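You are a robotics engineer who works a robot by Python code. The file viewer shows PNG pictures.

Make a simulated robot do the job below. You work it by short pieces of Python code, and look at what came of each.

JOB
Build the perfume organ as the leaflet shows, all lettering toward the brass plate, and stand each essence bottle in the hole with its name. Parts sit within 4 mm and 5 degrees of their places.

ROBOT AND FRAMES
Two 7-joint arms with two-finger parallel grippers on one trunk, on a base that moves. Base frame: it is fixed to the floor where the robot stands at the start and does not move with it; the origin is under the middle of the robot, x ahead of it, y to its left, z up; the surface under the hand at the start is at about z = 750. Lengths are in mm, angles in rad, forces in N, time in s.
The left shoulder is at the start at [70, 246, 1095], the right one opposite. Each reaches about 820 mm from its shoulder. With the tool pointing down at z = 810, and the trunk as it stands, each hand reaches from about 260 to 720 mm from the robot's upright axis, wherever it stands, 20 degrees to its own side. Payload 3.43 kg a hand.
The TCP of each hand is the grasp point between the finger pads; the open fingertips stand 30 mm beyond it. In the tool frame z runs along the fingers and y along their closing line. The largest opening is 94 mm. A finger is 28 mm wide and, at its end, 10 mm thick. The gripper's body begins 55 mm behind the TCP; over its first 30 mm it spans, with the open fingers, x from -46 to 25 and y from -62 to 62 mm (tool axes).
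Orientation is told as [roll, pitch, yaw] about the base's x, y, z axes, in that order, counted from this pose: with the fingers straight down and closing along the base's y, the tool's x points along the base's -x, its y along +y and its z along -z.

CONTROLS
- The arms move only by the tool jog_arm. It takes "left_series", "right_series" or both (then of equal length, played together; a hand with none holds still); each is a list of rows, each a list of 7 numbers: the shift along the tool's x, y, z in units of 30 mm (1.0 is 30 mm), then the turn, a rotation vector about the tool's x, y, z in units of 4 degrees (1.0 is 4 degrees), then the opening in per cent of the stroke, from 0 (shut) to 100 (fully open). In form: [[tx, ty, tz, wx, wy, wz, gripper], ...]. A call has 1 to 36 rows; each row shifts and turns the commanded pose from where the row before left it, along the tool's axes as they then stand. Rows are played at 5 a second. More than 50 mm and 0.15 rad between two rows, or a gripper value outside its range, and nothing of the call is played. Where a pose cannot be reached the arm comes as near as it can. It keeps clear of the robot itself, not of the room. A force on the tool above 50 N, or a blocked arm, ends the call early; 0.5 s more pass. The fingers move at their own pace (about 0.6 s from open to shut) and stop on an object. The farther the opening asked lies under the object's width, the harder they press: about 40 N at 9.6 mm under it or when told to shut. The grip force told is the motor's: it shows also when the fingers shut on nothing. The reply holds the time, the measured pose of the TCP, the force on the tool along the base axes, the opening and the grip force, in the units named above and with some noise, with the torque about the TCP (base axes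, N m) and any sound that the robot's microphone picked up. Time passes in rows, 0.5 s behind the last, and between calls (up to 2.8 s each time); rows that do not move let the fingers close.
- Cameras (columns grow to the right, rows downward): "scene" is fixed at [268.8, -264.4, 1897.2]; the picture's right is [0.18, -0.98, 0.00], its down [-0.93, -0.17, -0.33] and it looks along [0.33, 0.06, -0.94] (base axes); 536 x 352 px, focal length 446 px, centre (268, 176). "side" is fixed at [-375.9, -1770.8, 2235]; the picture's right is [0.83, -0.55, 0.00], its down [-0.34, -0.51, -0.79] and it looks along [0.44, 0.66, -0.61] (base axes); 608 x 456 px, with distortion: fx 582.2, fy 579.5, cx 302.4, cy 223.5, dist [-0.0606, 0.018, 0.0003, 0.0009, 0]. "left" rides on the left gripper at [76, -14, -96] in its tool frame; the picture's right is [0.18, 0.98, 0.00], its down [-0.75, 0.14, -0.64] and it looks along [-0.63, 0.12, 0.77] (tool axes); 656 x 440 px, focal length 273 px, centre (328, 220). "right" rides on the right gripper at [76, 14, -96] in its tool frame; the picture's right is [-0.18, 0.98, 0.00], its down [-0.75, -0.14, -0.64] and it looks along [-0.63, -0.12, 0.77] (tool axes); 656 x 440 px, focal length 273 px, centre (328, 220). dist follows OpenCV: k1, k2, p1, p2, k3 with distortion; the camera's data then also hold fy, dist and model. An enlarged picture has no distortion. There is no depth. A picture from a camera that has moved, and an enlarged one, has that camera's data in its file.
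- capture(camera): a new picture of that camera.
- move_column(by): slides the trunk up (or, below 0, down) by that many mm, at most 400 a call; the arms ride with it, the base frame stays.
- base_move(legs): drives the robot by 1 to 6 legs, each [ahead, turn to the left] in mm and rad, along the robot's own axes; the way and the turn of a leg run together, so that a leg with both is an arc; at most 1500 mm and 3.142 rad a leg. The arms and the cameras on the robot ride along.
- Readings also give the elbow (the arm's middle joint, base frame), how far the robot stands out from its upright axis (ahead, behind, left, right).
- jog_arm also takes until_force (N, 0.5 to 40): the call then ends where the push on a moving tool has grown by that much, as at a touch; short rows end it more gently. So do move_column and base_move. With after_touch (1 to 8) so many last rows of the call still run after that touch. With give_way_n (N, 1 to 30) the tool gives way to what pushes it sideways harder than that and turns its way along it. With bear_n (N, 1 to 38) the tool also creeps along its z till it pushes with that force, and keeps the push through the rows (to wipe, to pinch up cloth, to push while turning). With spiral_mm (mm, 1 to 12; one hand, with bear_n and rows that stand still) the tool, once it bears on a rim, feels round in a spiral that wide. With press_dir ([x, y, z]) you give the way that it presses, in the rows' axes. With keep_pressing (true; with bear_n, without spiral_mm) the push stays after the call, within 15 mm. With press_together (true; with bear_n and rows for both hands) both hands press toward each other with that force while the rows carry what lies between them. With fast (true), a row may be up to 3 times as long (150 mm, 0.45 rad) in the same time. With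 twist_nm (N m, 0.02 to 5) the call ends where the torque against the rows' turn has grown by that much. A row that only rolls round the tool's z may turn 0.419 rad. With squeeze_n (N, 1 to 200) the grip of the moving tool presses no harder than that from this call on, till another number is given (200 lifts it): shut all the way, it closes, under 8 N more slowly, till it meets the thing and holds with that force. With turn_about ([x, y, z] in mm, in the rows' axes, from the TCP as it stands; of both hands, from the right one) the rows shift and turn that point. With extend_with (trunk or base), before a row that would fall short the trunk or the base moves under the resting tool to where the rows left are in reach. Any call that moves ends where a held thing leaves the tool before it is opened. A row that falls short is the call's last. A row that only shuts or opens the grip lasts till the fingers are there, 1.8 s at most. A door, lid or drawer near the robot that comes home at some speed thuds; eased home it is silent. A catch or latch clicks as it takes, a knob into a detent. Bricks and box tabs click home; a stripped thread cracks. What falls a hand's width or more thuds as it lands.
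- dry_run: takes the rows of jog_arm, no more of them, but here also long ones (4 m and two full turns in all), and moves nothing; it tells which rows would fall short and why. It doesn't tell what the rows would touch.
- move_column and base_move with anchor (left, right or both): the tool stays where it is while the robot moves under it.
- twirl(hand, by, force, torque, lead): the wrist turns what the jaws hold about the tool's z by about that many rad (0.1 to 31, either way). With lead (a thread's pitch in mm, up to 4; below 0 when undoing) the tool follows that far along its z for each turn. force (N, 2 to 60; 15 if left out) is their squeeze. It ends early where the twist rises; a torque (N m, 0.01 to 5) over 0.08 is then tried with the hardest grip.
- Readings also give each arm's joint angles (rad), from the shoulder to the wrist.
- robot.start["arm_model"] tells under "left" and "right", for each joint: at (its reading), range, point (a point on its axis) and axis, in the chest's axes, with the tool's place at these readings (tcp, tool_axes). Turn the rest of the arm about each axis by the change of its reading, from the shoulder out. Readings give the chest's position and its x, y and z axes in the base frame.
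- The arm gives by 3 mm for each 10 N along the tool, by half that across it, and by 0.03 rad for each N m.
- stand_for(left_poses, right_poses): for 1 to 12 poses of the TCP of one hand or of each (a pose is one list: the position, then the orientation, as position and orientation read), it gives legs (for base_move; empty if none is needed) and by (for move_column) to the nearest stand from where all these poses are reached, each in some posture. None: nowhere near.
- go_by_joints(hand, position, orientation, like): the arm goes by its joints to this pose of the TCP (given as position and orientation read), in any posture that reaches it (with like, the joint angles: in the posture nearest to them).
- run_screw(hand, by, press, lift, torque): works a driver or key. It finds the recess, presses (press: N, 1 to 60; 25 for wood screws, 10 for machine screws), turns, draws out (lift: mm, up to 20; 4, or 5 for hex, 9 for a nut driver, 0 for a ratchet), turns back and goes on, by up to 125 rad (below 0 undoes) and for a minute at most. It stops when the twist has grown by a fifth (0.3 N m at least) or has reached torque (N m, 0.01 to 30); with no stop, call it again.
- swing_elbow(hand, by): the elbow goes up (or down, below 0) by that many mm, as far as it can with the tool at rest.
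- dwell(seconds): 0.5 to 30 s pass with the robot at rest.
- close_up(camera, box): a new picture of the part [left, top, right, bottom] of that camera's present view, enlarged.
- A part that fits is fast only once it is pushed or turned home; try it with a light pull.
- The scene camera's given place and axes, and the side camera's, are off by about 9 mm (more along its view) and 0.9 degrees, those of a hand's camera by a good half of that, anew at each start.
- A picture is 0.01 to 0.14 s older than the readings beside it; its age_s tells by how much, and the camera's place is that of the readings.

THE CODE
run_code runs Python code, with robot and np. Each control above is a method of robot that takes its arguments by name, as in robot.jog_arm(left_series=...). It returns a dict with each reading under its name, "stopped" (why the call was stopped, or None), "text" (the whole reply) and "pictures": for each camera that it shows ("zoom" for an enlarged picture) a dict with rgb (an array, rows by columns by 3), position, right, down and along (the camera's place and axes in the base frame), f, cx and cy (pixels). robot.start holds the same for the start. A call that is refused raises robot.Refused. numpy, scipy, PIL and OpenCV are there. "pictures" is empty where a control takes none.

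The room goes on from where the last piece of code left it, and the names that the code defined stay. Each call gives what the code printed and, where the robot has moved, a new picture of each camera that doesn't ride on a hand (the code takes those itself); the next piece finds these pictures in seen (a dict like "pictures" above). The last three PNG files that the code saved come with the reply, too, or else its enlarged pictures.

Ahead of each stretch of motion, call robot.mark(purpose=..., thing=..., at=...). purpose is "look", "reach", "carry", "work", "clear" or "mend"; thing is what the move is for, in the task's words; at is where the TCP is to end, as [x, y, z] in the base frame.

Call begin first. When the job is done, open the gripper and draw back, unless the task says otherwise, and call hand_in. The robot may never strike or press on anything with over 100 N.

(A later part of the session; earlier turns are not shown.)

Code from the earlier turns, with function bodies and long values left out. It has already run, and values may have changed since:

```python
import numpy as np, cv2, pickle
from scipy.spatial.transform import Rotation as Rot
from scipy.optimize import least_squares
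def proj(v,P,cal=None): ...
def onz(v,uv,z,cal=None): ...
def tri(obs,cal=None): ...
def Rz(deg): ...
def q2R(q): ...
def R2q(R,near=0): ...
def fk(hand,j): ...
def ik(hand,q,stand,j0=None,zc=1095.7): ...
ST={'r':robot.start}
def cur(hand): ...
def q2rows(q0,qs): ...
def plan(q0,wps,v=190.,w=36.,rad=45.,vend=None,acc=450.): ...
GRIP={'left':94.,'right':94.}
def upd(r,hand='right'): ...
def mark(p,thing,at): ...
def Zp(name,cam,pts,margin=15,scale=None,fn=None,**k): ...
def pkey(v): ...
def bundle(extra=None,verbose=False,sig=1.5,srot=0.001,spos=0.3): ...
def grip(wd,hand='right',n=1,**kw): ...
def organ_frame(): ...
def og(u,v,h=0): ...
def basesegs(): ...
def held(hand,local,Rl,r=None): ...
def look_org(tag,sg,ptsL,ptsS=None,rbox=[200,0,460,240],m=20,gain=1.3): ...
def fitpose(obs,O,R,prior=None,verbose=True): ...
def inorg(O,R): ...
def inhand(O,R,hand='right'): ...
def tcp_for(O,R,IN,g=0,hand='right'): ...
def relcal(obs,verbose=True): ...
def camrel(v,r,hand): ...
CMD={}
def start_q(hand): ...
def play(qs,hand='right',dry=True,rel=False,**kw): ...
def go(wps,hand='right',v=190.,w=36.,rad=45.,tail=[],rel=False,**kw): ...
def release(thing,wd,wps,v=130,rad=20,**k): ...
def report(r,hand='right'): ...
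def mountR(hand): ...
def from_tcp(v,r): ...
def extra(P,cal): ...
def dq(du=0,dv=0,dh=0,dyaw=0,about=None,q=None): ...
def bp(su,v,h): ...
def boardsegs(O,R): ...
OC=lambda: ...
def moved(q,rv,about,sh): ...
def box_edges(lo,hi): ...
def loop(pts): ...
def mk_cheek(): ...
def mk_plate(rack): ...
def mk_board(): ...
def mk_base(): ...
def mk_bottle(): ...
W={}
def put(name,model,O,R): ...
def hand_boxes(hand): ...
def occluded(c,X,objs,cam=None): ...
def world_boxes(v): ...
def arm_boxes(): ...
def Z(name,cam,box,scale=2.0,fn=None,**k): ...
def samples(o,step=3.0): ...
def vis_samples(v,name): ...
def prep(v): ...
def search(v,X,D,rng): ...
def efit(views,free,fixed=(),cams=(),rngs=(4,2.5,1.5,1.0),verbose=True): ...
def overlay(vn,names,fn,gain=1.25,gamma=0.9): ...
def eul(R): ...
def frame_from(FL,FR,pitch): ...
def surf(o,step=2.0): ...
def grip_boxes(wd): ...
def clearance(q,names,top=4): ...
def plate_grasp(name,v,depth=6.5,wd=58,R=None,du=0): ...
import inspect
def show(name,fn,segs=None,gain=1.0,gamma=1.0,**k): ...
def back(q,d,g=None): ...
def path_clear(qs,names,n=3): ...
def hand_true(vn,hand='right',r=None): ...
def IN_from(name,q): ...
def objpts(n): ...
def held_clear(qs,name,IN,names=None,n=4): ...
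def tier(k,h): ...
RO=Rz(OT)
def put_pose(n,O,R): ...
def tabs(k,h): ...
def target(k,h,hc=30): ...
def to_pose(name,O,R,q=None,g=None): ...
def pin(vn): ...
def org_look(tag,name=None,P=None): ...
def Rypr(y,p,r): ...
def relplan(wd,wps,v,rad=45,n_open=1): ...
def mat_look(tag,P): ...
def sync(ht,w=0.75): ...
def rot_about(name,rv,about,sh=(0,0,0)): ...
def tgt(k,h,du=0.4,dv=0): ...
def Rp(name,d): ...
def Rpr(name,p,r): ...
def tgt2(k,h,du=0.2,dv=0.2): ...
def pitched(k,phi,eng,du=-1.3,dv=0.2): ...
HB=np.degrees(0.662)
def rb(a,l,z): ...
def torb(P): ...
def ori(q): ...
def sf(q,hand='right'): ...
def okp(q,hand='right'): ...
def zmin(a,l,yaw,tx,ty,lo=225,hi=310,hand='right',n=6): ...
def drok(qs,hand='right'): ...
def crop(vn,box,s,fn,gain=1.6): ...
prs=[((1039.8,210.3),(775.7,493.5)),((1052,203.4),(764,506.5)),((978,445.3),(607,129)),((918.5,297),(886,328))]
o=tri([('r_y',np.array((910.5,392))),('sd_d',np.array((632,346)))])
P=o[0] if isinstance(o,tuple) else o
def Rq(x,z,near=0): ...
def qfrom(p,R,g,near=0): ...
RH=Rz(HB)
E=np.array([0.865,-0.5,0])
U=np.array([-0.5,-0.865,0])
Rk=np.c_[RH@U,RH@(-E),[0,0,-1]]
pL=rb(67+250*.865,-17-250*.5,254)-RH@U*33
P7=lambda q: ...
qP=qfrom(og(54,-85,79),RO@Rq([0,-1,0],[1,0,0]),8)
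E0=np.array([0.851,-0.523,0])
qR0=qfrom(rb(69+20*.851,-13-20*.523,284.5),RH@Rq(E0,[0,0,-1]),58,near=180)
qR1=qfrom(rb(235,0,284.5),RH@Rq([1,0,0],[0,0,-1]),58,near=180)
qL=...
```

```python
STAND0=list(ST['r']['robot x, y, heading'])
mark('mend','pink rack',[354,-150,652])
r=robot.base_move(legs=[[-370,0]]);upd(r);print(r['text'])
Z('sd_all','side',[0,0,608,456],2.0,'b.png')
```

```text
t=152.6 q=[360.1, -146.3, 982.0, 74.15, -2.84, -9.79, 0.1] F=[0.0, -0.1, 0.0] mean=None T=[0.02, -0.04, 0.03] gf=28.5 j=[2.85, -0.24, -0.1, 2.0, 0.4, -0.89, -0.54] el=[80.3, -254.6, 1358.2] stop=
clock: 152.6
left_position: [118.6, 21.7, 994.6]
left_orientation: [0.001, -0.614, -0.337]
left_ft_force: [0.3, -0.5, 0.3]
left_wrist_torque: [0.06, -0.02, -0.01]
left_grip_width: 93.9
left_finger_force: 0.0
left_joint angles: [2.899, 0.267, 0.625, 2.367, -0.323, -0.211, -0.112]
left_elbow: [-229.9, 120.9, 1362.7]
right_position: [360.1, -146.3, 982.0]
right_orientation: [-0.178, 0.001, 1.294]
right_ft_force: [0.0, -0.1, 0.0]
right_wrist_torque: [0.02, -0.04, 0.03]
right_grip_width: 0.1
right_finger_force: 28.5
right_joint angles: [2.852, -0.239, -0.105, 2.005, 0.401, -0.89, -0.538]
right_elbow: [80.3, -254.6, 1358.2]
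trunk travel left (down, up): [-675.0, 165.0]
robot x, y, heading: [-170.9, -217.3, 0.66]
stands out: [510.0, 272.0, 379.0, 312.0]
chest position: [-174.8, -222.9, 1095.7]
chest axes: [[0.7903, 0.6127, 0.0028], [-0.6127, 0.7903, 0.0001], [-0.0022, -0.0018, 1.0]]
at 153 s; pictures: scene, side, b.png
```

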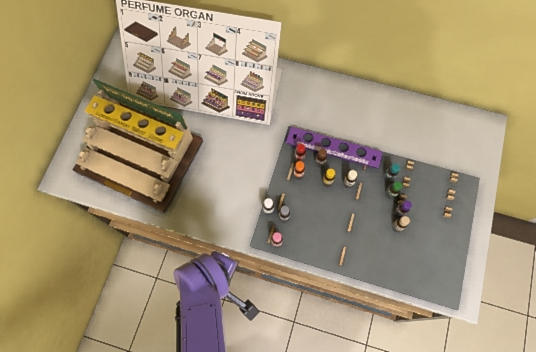

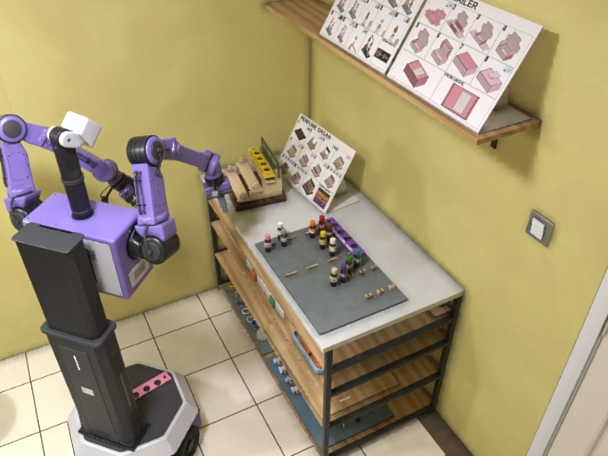

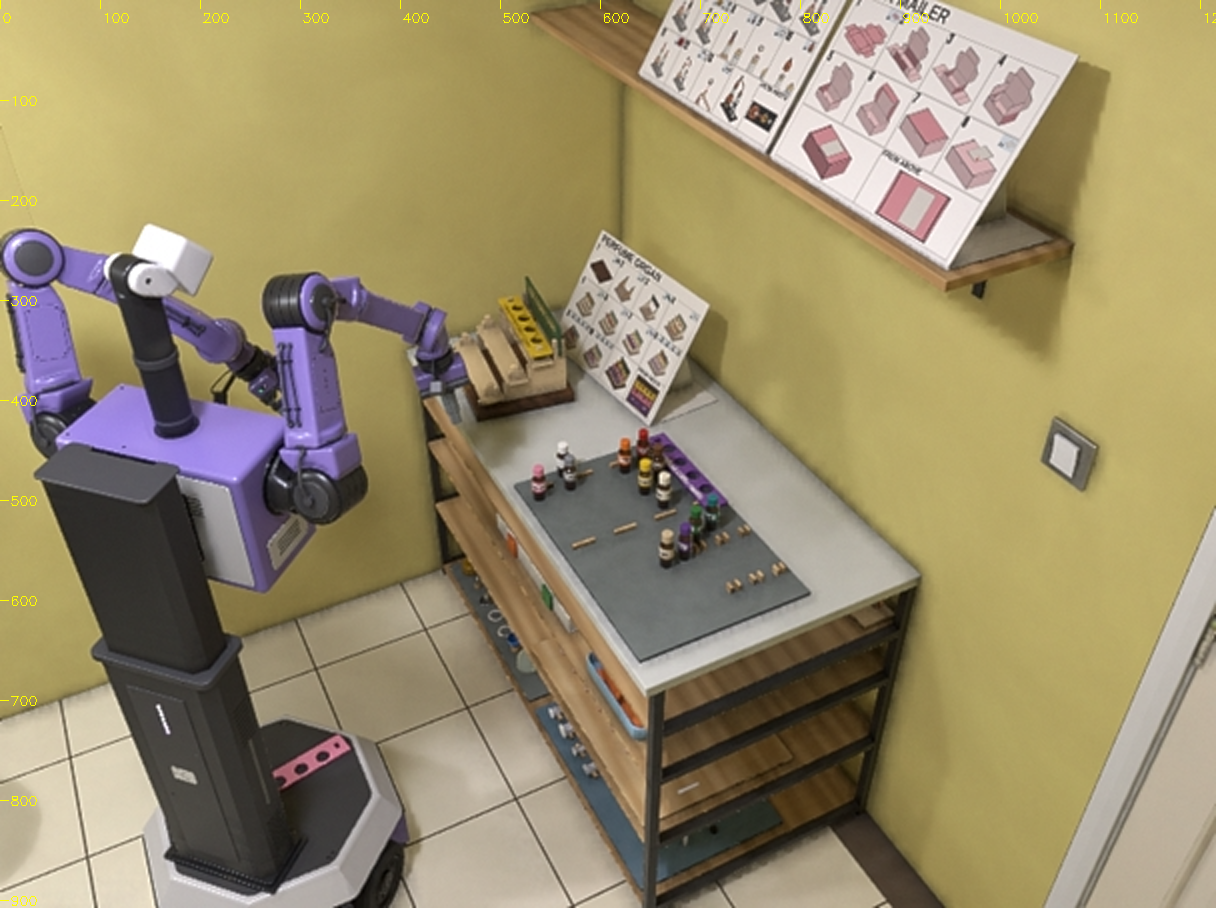

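```python
RB=np.array(ST['r']['robot x, y, heading'][:2]);HB=np.degrees(0.6595);RH=Rz(HB)
Z('sc_t','scene',[60,170,400,352],2.0,'a.png',gain=1.1)
Z('r_t','right',[0,0,656,440],2.0,'b.png')
q=cur('right');Rt=q2R(q)
import itertools
P=np.array([q[:3]+Rt@np.array(c) for lo,hi in grip_boxes(0).values() for c in itertools.product(*zip(lo,hi))])
print(P.max(0),P.min(0))
print([onz('sd_all',c,753).round(0) for c in [(648,692),(500,465),(440,385)]])
```

```text
[ 406.81181499  -72.92388303 1227.11090209] [ 258.28427752 -247.21884019  950.68940684]
[array([ 384., -765.,  753.]), array([484., -89., 753.]), array([517., 251., 753.])]
at 153 s; pictures: a.png, b.png
```

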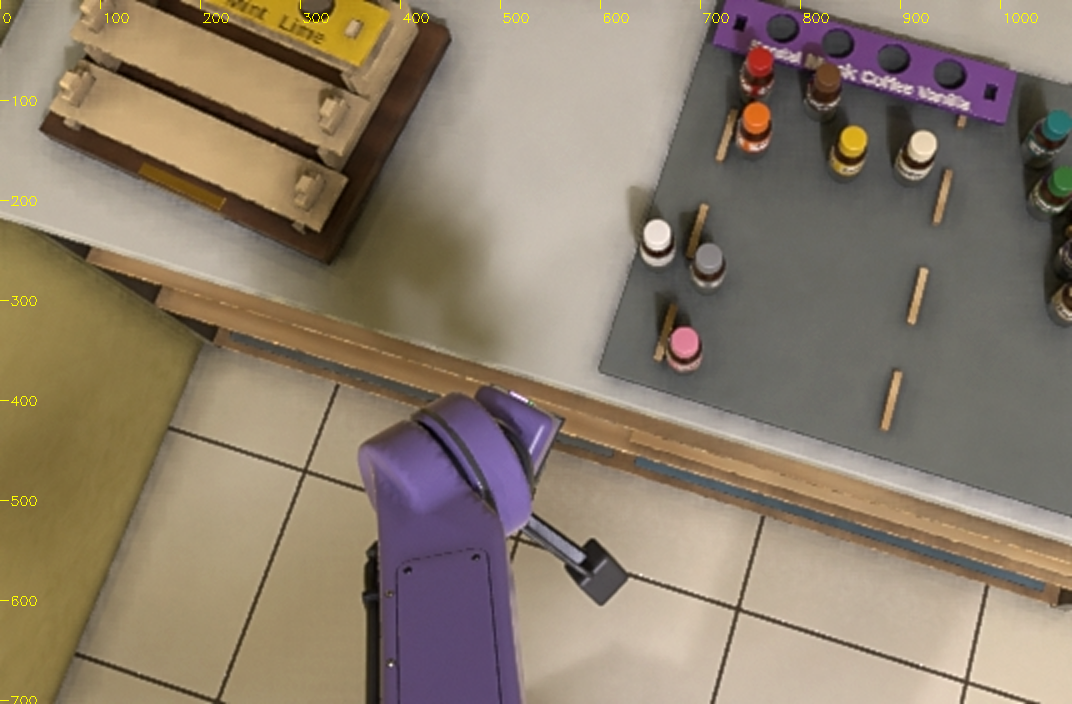

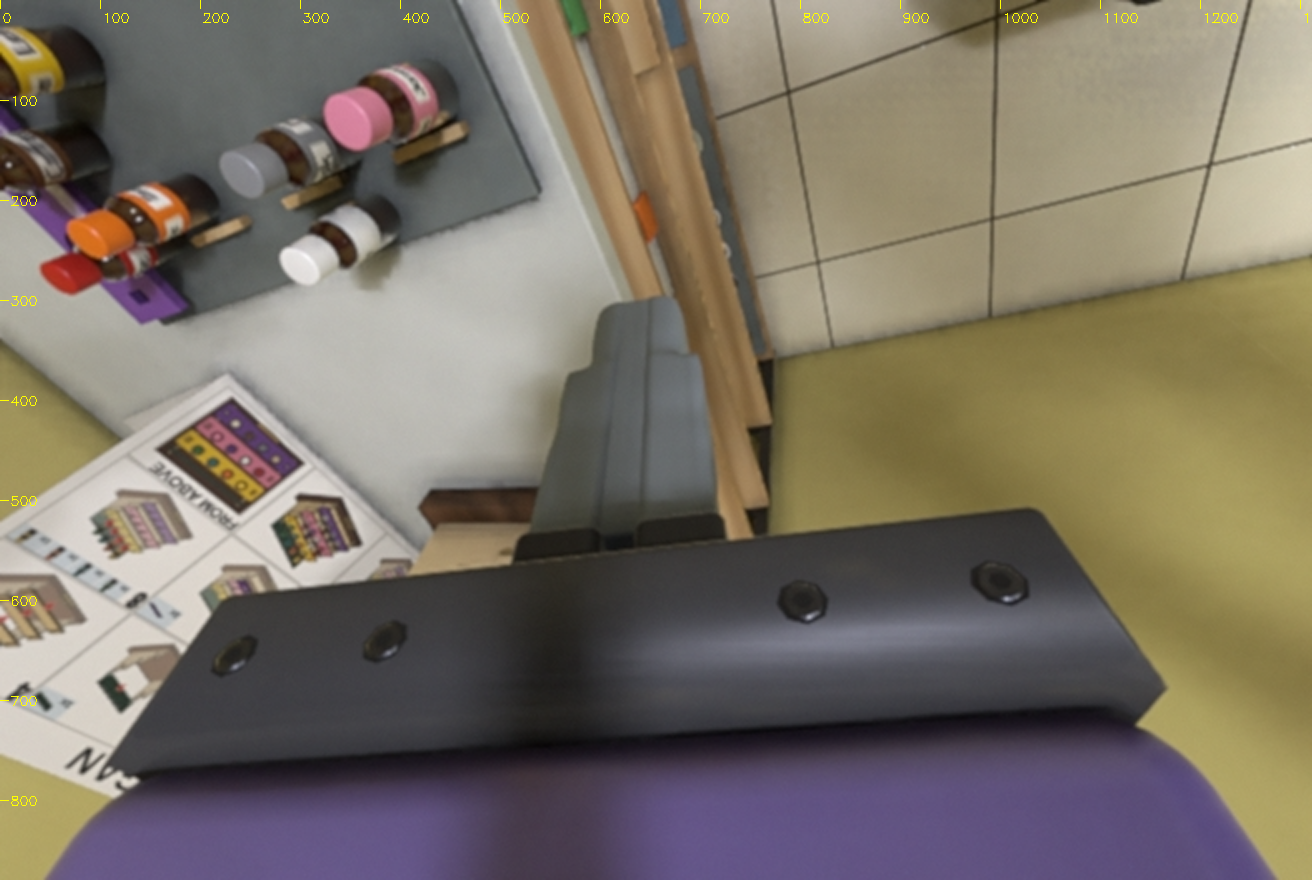

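```python
print([onz('sc_t',c,753).round(0) for c in [(450,358),(600,402)]])
mark('mend','pink rack',[360,-146,652])
r=robot.move_column(by=-330);upd(r);print(r['text'])
def resync():
    for h in ('left','right'): CMD[h]=cur(h).copy()
resync();GRIP['left']=94.
Rk=np.c_[RH@np.array([-0.523,-0.851,0]),RH@(-E0),[0,0,-1]]
put_pose('pink',rb(69,-13,250),Rk)
Zp('sd_d3','side',[rb(a,l,250) for a in (-50,230) for l in (-120,100)],10)
efit(['sd_d3'],{'pink':[.05,.05,2,6,6,.05]},rngs=(10,8,6,4,2.5,1.5,1))
print(torb(W['pink']['O']).round(1),(RH.T@W['pink']['R']).round(3))
overlay('sd_d3',['pink'],'a.png')
print(cur('left').round(1),cur('right').round(1))
```

```text
[array([461., -43., 753.]), array([ 447., -173.,  753.])]
t=157.3 q=[363.7, -143.3, 653.7, 74.06, -3.1, -9.6, 0.1] F=[0.0, -1.1, -0.4] mean=None T=[-0.01, 0.01, -0.01] gf=28.0 j=[2.85, -0.24, -0.1, 2.0, 0.4, -0.9, -0.53] el=[82.9, -254.8, 1027.3] stop=
clock: 157.3
left_position: [121.3, 23.0, 664.4]
left_orientation: [-0.004, -0.614, -0.337]
left_ft_force: [-0.5, 0.2, 0.4]
left_wrist_torque: [-0.01, 0.02, -0.01]
left_grip_width: 93.9
left_finger_force: 0.1
left_joint angles: [2.902, 0.267, 0.62, 2.365, -0.291, -0.215, -0.14]
left_elbow: [-233.6, 119.6, 1034.8]
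right_position: [363.7, -143.3, 653.7]
right_orientation: [-0.176, 0.006, 1.292]
right_ft_force: [0.0, -1.1, -0.4]
right_wrist_torque: [-0.01, 0.01, -0.01]
right_grip_width: 0.1
right_finger_force: 28.0
right_joint angles: [2.852, -0.237, -0.103, 2.002, 0.4, -0.897, -0.531]
right_elbow: [82.9, -254.8, 1027.3]
trunk travel left (down, up): [-345.0, 495.0]
robot x, y, heading: [-173.4, -220.3, 0.657]
stands out: [513.0, 272.0, 379.0, 312.0]
chest position: [-171.2, -220.2, 765.2]
chest axes: [[0.7911, 0.6117, -0.0001], [-0.6117, 0.7911, 0.0], [0.0, 0.0001, 1.0]]
pink moved [-0.   -0.    0.73  3.29 -3.48  0.  ] sd [0.05 0.05 0.15 0.15 0.39 0.05] {'sd_d3': (96, 81)}
[ 70.2 -17.6 250. ] [[-0.534 -0.844  0.   ]
 [-0.844  0.534  0.   ]
 [-0.     0.    -1.   ]]
[121.3  23.  664.4 -19.4 -11.9 -33.1  93.9] [ 363.7 -143.3  653.7   74.1   -3.1   -9.6    0.1]
at 157 s; pictures: scene, side, a.png
```

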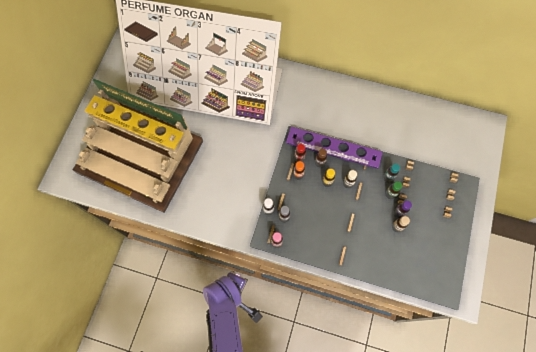

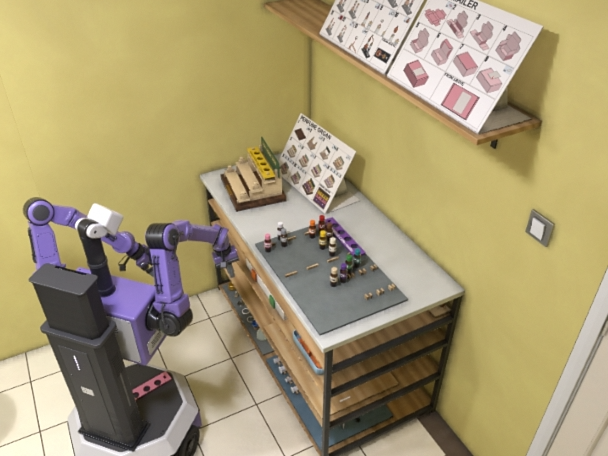

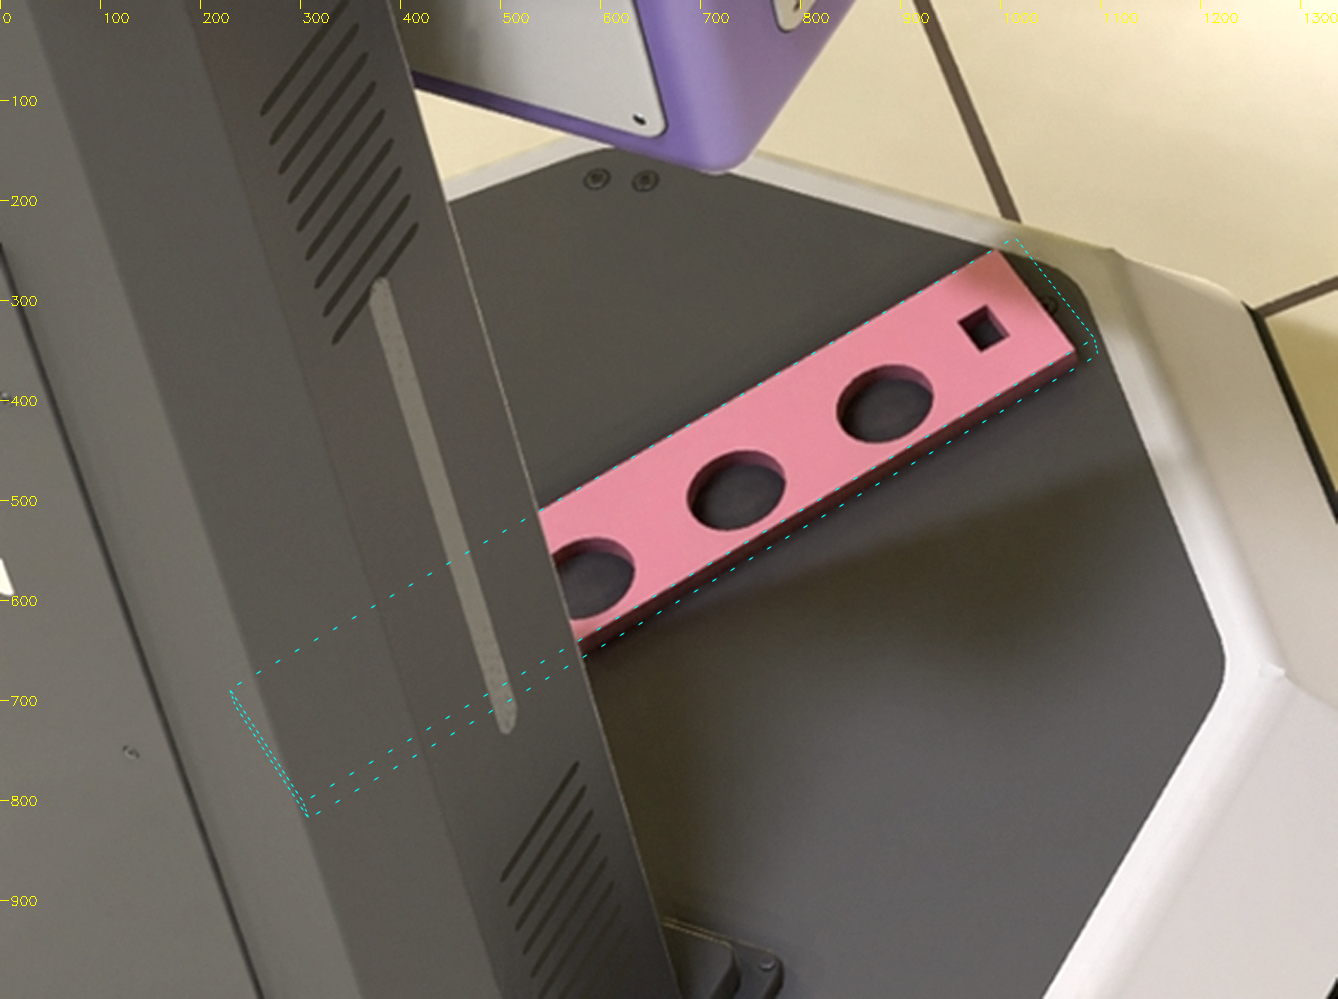

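```python
RB=np.array([-173.4,-220.3]);HB=np.degrees(0.6575);RH=Rz(HB)
U0=np.array([-0.534,-0.844,0]);U0/=np.linalg.norm(U0)
put_pose('pink',W['pink']['O']+[0,0,8]-RH@E0*8,RH@np.c_[U0,np.cross([0,0,1],U0),[0,0,1]])
efit(['sd_d3'],{'pink':[.05,.05,2,6,6,.05]},rngs=(8,6,4,2.5,1.5,1))
print(torb(W['pink']['O']).round(1),(RH.T@W['pink']['R']).round(3))
overlay('sd_d3',['pink'],'a.png')
def rows_of(hand,qs): return q2rows(start_q(hand),qs)
def dry2(L=None,R=None):
    kw={}
    if L is not None: kw['left_series']=[list(map(float,x)) for x in rows_of('left',L)]
    if R is not None: kw['right_series']=[list(map(float,x)) for x in rows_of('right',R)]
    if len(kw)==2:
        n=max(len(v) for v in kw.values())
        for k,v in kw.items(): kw[k]=v+[[0,0,0,0,0,0,v[-1][6]]]*(n-len(v))
    return kw
def tryrun(L=None,R=None):
    try: return robot.dry_run(**dry2(L,R))['text']
    except robot.Refused as e: return 'refused '+str(e)
def deckgrip(v,z,wd=60):
    O,R=W['pink']['O'],W['pink']['R'];p=O+R[:,1]*v;p[2]=z
    return qfrom(p,Rq(R[:,1],[0,0,-1]),wd,near=180)
gR=deckgrip(25,284.5)
print(gR.round(1),torb(gR[:3]).round(0))
viaR=np.array([*rb(290,-170,440),140,0,0,60.])
qsR=plan(start_q('right'),[viaR,back(gR,70),back(gR,25)],v=[230,200,120],w=50)
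endR=qfrom(rb(250,0,284.5),RH@Rq([1,0,0],[0,0,-1]),0,near=220)
print(len(qsR),tryrun(R=list(qsR)+[gR,endR]))
qL=qfrom(rb(318,33,254),RH@Rq([1,0,0],[0,-1,0]),30,near=-180);print(qL.round(1),start_q('left').round(1))
for near in (-180,180):
    qL=qfrom(rb(318,33,254),RH@Rq([1,0,0],[0,-1,0]),30,near=near)
    wL=back(qL,90);wL[2]+=40
    qsL=plan(start_q('left'),[wL],v=200,w=45)
    print(near,wL.round(1),len(qsL),tryrun(L=list(qsL)+[back(qL,50),qL]))
```

```text
pink moved [-0.01  0.    0.12 -0.17  1.49 -0.  ] sd [0.05 0.05 0.1  0.11 0.09 0.05] {'sd_d3': (234, 91)}
[ 68.6 -13.1 258. ] [[-0.533  0.846  0.   ]
 [-0.846 -0.533 -0.   ]
 [-0.    -0.     1.   ]]
[ -86.2 -186.3  284.5  185.5    0.     0.    60. ] [ 90. -26. 284.]
17 right hand would fall short: row 13, 14, 15, 16, 17, 18, 19 (row 13: the arm would meet the robot's body; short by 35.0 mm and 0.105 rad; no clear posture reaches the last pose from here; it does with the base -100.0 mm ahead and 0.0 to the left; with extend_with the robot looks for a place from which the rows are in reach)
[  58.1    0.2  254.  -142.3  -71.2  -55.    30. ] [121.3  23.  664.4 -19.4 -11.9 -33.1  94. ]
-180 [   3.1   71.4  294.  -142.3  -71.2  -55.    30. ] 17 every row is in reach
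180 [  3.1  71.4 294.  217.7 -71.2 -55.   30. ] 29 every row is in reach
at 157 s; pictures: scene, side, a.png
```

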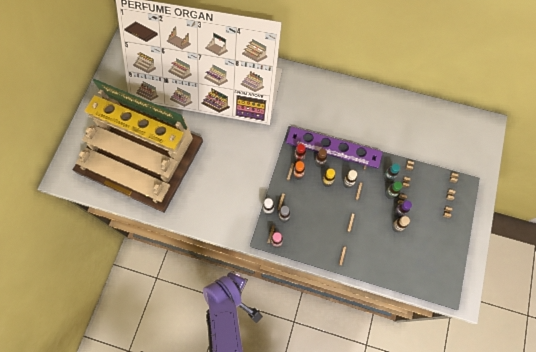

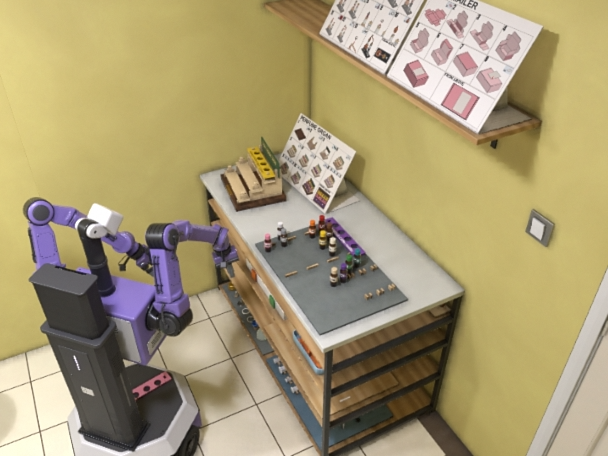

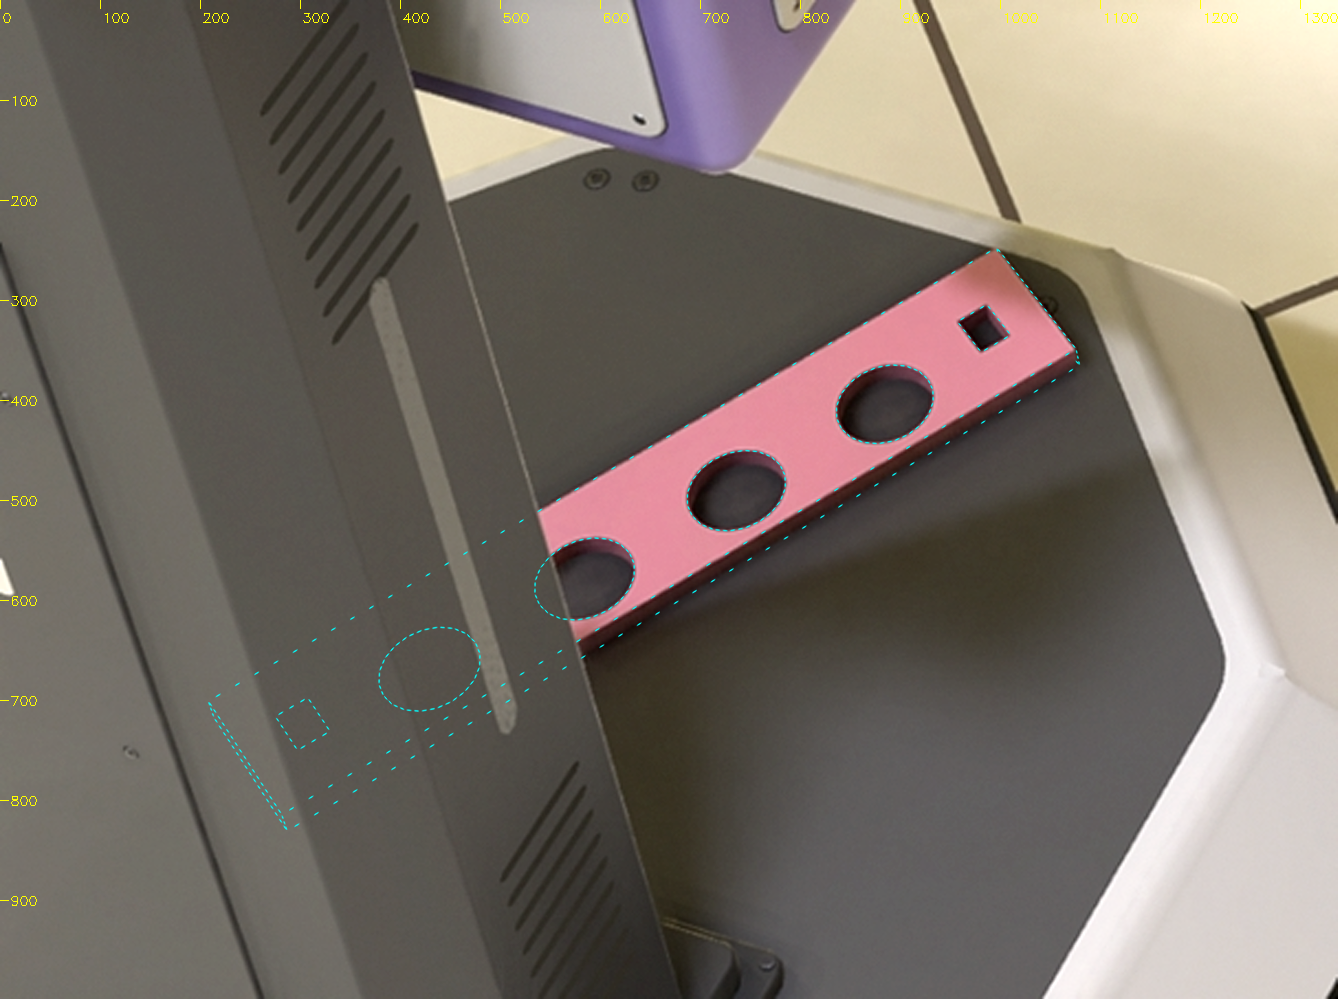

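```python
qL=qfrom(rb(318,33,254),RH@Rq([1,0,0],[0,-1,0]),30,near=-180)
wL=back(qL,130);wL[2]+=60
qsL=list(plan(start_q('left'),[wL],v=220,w=55))
print(len(qsL))
for v in (0,25,45,70,95):
    gR=deckgrip(v,284.5)
    v1=np.array([*rb(350,-190,420),140,0,0,60.]);v2=gR.copy();v2[:3]+=W['pink']['R'][:,1]*110;v2[2]=320
    qsR=list(plan(start_q('right'),[v1,v2,back(gR,20)],v=[220,180,120],w=50))
    print(v,torb(gR[:3]).round(0),len(qsR),tryrun(L=qsL,R=qsR+[gR])[:260])
```

```text
15
0 [ 69. -13. 284.] 20 left hand would fall short: row 13, 14, 15, 16, 17, 18, 19, 20, 21 (row 13: joint 3, 7 at its end (1 is at the shoulder); short by 23.0 mm and 0.14 rad; another posture of the arm reaches the last pose; with extend_with the robot looks for a place from which t
25 [ 90. -26. 284.] 20 left hand would fall short: row 13, 14, 15, 16, 17, 18, 19, 20, 21 (row 13: joint 3, 7 at its end (1 is at the shoulder); short by 23.0 mm and 0.14 rad; another posture of the arm reaches the last pose; with extend_with the robot looks for a place from which t
45 [107. -37. 284.] 19 left hand would fall short: row 13, 14, 15, 16, 17, 18, 19, 20 (row 13: joint 3, 7 at its end (1 is at the shoulder); short by 23.0 mm and 0.14 rad; another posture of the arm reaches the last pose; with extend_with the robot looks for a place from which the r
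70 [128. -50. 284.] 18 left hand would fall short: row 13, 14, 15, 16, 17, 18, 19 (row 13: joint 3, 7 at its end (1 is at the shoulder); short by 23.0 mm and 0.14 rad; another posture of the arm reaches the last pose; with extend_with the robot looks for a place from which the rows 
95 [149. -64. 284.] 18 left hand would fall short: row 13, 14, 15, 16, 17, 18, 19 (row 13: joint 3, 7 at its end (1 is at the shoulder); short by 23.0 mm and 0.14 rad; another posture of the arm reaches the last pose; with extend_with the robot looks for a place from which the rows
at 157 s; pictures: scene, side
```

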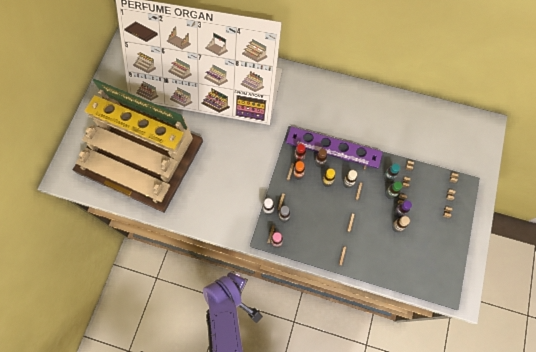

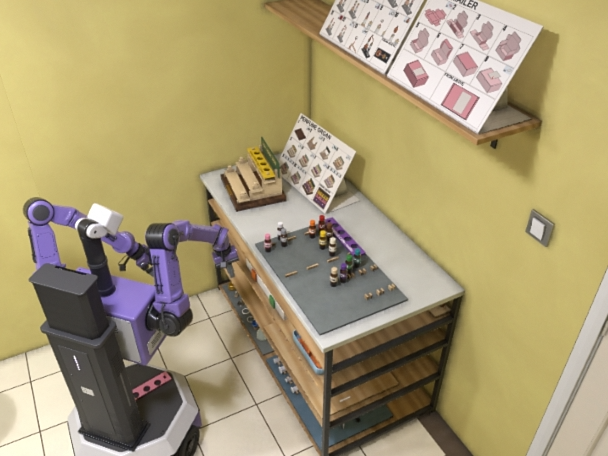

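```python
AMm=robot.start['arm_model']
def FK(hand,j):
    m=AMm[hand];R=np.eye(3);t=np.zeros(3);pts=[]
    for i in range(7):
        p=np.array(m['point'][i]);ax=np.array(m['axis'][i]);ax=ax/np.linalg.norm(ax)
        pts.append(R@p+t)
        Ri=Rot.from_rotvec(ax*(j[i]-m['at'][i])).as_matrix()
        t=t+R@(p-Ri@p);R=R@Ri
    return R@np.array(m['tcp'])+t,R@np.array(m['tool_axes']).T,np.array(pts)
def chest(r=None):
    r=r or ST['r'];return np.array(r['chest position']),np.array(r['chest axes']).T
def IK(hand,q,j0,ch=None,w=0.02):
    c,Rc=ch or chest();p=Rc.T@(q[:3]-c);Rt=Rc.T@q2R(q);rg=np.array(AMm[hand]['range'])
    def res(j):
        P,R,_=FK(hand,j);return np.r_[(P-p)/100,Rot.from_matrix(R@Rt.T).as_rotvec()*3,w*(j-j0)]
    s=least_squares(res,np.clip(j0,rg[:,0]+1e-3,rg[:,1]-1e-3),bounds=(rg[:,0],rg[:,1]))
    return s.x,np.linalg.norm(s.fun[:6])
p_,R_,pts_=FK('left',ST['r']['left_joint angles']);c_,Rc_=chest();print((c_+Rc_@p_).round(1),(c_+Rc_@pts_[3]).round(1),np.abs(Rc_@R_-q2R(cur('left'))).max())
rng=np.random.default_rng(0)
def postures(hand,q,ch=None,n=60):
    rg=np.array(AMm[hand]['range']);out=[]
    for i in range(n):
        j,e=IK(hand,q,rng.uniform(rg[:,0],rg[:,1]),ch,w=0.002)
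        if e<0.01 and not any(np.abs(j-o).max()<0.45 for o in out): out.append(j)
    for j in sorted(out,key=lambda j:(np.sign(j[5]),j[2])): print('  ',j.round(2),FK(hand,j)[2][3].round(0))
    return out
print('pinch');PL1=postures('left',qL)
CH0=(np.array([111.5,0.3,1095.5]),Rz(37.9))
print('organ');PL2=postures('left',qP,CH0)
```

```text
[122.2  23.5 664.6] [-231.4  120.2 1035.3] 0.0023105396857081573
pinch
   [-0.01 -0.4  -2.53  1.07 -1.37 -2.36 -3.  ] [  91.  149. -273.]
   [ 0.96 -0.32 -0.44  1.07  2.86 -2.23  2.38] [ 284.  169. -182.]
   [ 1.02  0.05  0.16  1.07  1.99 -1.76  2.07] [ 300.  257. -177.]
   [ 0.76  0.45  0.98  1.07  0.96 -1.31  2.12] [ 244.  350. -208.]
   [ 0.54  0.53  1.41  1.07  0.5  -1.23  2.28] [ 201.  367. -230.]
   [ 0.21  0.49  2.01  1.07 -0.09 -1.27  2.58] [ 139.  358. -259.]
   [-0.02  0.29  2.57  1.07 -0.58 -1.48  2.86] [  88.  315. -282.]
   [-0.02 -0.38 -2.57  1.07  0.08  2.32 -1.59] [  88.  153. -275.]
   [ 1.02  0.01  0.09  1.07 -2.19  1.81 -2.18] [ 301.  247. -176.]
   [ 0.78  0.43  0.92  1.07 -2.86  1.33 -1.79] [ 250.  347. -206.]
   [ 0.2   0.48  2.05  1.07  2.31  1.28 -1.26] [ 136.  357. -261.]
organ
   [ 1.47 -0.03  0.95  1.63  2.83 -1.17 -2.07] [355. 213. -46.]
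   [ 1.02  0.16  1.39  1.63  2.53 -0.82 -2.6 ] [ 315.  265. -156.]
   [ 0.53  0.13  1.87  1.63  2.46 -0.44  3.  ] [ 223.  257. -247.]
   [ 0.25  0.    2.15  1.63  2.86 -0.26  2.18] [ 156.  222. -277.]
   [ 0.1  -0.11  2.29  1.63 -2.86 -0.25  1.42] [ 118.  193. -282.]
   [ 1.83 -0.4   0.6   1.63 -0.75  1.43  0.78] [327. 118.  44.]
   [ 1.09  0.15  1.32  1.63 -1.03  0.88  0.16] [ 325.  260. -140.]
   [ 0.38  0.07  2.02  1.63 -0.73  0.33 -0.66] [ 189.  241. -266.]
at 157 s; pictures: none, as the robot has not moved
```

```python
wL=back(qL,100);wL[2]+=50
jw,e=IK('left',wL,np.array([1.02,0.01,0.09,1.07,-2.19,1.81,-2.18]));print(jw.round(2),e)
mark('mend','pink rack',wL[:3])
r=robot.go_by_joints(hand='left',position=[float(x) for x in wL[:3]],orientation=ori(wL),like=[float(x) for x in jw])
upd(r,'left');CMD['left']=wL.copy()
print(cur('left').round(1),wL.round(1))
for v in (0,25,45,70):
    gR=deckgrip(v,284.5)
    v1=np.array([*rb(350,-190,420),140,0,0,60.]);v2=gR.copy();v2[:3]+=W['pink']['R'][:,1]*110;v2[2]=320
    qsR=list(plan(start_q('right'),[v1,v2,back(gR,20)],v=[220,180,120],w=50))
    endR=qfrom(rb(232+v,0,284.5),RH@Rq([1,0,0],[0,0,-1]),0,near=220)
    print(v,torb(gR[:3]).round(0),len(qsR),tryrun(R=qsR+[gR]+list(plan(gR,[endR],v=150)))[:260])
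```

```text
[ 1.22  0.22  0.03  1.33 -2.43  1.95 -2.32] 0.00011217675757771099
t=160.7 q=[-2.3, 80.4, 304.0, -142.49, -71.23, -55.12, 93.9] F=[0.1, 0.5, -0.7] mean=None T=[-0.02, 0.01, 0.02] gf=0.0 j=[1.21, 0.24, 0.05, 1.31, -2.44, 1.93, -2.3] el=[-105.2, 226.0, 638.8] stop=
[  -2.3   80.4  304.  -142.5  -71.2  -55.1   93.9] [  -3.    79.3  304.  -142.3  -71.2  -55.    30. ]
0 [ 69. -13. 284.] 20 every row is in reach
25 [ 90. -26. 284.] 20 every row is in reach
45 [107. -37. 284.] 19 right hand would fall short: row 21 (row 21: the arm would meet the robot's body; short by 3.0 mm and 0.017 rad; no clear posture reaches the last pose from here; it does with the base -100.0 mm ahead and 0.0 to the left; it does with the tool turned by [0.314
70 [128. -50. 284.] 18 every row is in reach
at 161 s; pictures: scene, side
```

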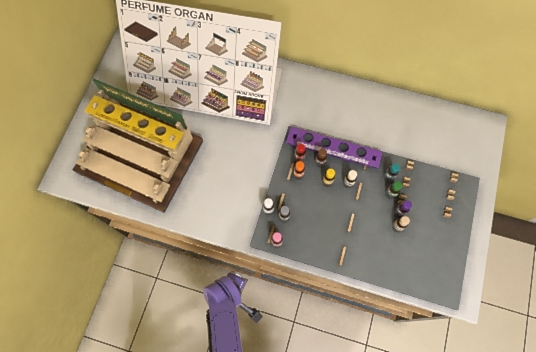

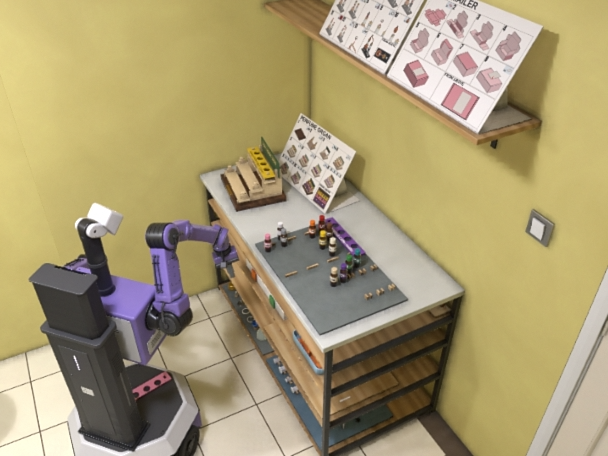

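```python
CMD['left'][6]=94
gR=deckgrip(10,284.5)
v1=np.array([*rb(350,-190,420),140,0,0,60.]);v2=gR.copy();v2[:3]+=W['pink']['R'][:,1]*110;v2[2]=322
qsR=list(plan(start_q('right'),[v1,v2,back(gR,20)],v=[220,180,120],w=50))
endR=qfrom(rb(242,0,284.5),RH@Rq([1,0,0],[0,0,-1]),0,near=220)
t=tryrun(R=qsR+[gR]+list(plan(gR,[endR],v=150)));print(t)
assert 'every row' in t
mark('mend','pink rack',gR[:3])
play(qsR)
PD=[rb(a,l,z) for a in (-50,230) for l in (-120,100) for z in (250,300)]
Z('r_d','right',[0,0,656,440],2.0);Zp('l_d','left',PD,10);Zp('sd_d4','side',PD,10)
efit(['r_d','l_d','sd_d4'],{'pink':[.3,.3,2,6,6,6]},rngs=(10,8,6,4,2.5,1.5,1))
print(torb(W['pink']['O']).round(1),(RH.T@W['pink']['R']).round(3))
overlay('r_d',['pink'],'a.png');overlay('l_d',['pink'],'b.png');overlay('sd_d4',['pink'],'c.png')
```

```text
every row is in reach
Traceback (most recent call last):
  File "code133", line 9, in <module>
    play(qsR)
    ~~~~^^^^^
Refused: row 3 steps farther than a row can; nothing moved
at 161 s; pictures: scene, side
```

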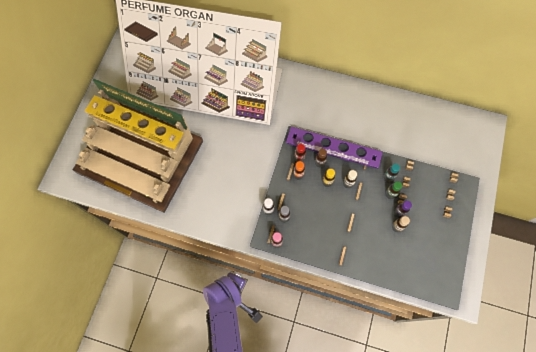

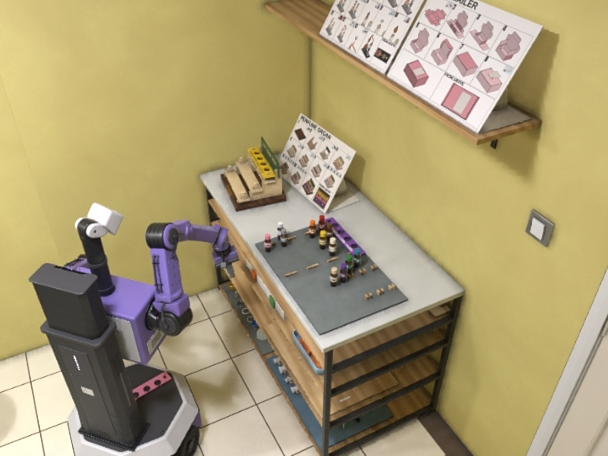

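```python
qsR=list(plan(start_q('right'),[v1,v2,back(gR,20)],v=[220,180,120],w=38))
t=tryrun(R=qsR+[gR]+list(plan(gR,[endR],v=150)));print(t)
assert 'every row' in t
mark('mend','pink rack',gR[:3])
play(qsR)
PD=[rb(a,l,z) for a in (-50,230) for l in (-120,100) for z in (250,300)]
Z('r_d','right',[0,0,656,440],2.0);Zp('l_d','left',PD,10);Zp('sd_d4','side',PD,10)
efit(['r_d','l_d','sd_d4'],{'pink':[.3,.3,2,6,6,6]},rngs=(10,8,6,4,2.5,1.5,1))
print(torb(W['pink']['O']).round(1),(RH.T@W['pink']['R']).round(3))
overlay('r_d',['pink'],'a.png');overlay('l_d',['pink'],'b.png');overlay('sd_d4',['pink'],'c.png')
```

```text
every row is in reach
t=167.8 q=[-101.8, -188.4, 303.1, 185.36, 0.18, -0.1, 60.3] F=[-0.4, 0.4, 0.5] mean=None T=[-0.02, 0.04, 0.0] gf=0.1 j=[1.21, -0.17, 0.68, 2.13, -1.98, -1.38, 0.46] el=[196.9, -162.1, 646.1] stop=
   err [-0.68 -0.62 -1.4  -0.11  0.18 -0.1 ]
pink moved [-1.22 -0.1  -0.56 -4.72  0.93 -1.81] sd [0.12 0.24 0.1  0.09 0.11 0.15] {'r_d': (177, 63), 'l_d': (90, 36), 'sd_d4': (152, 53)}
[ 71.9  -9.6 256.2] [[-0.541  0.841  0.019]
 [-0.841 -0.541 -0.01 ]
 [ 0.002 -0.021  1.   ]]
at 168 s; pictures: scene, side, a.png, b.png, c.png
```

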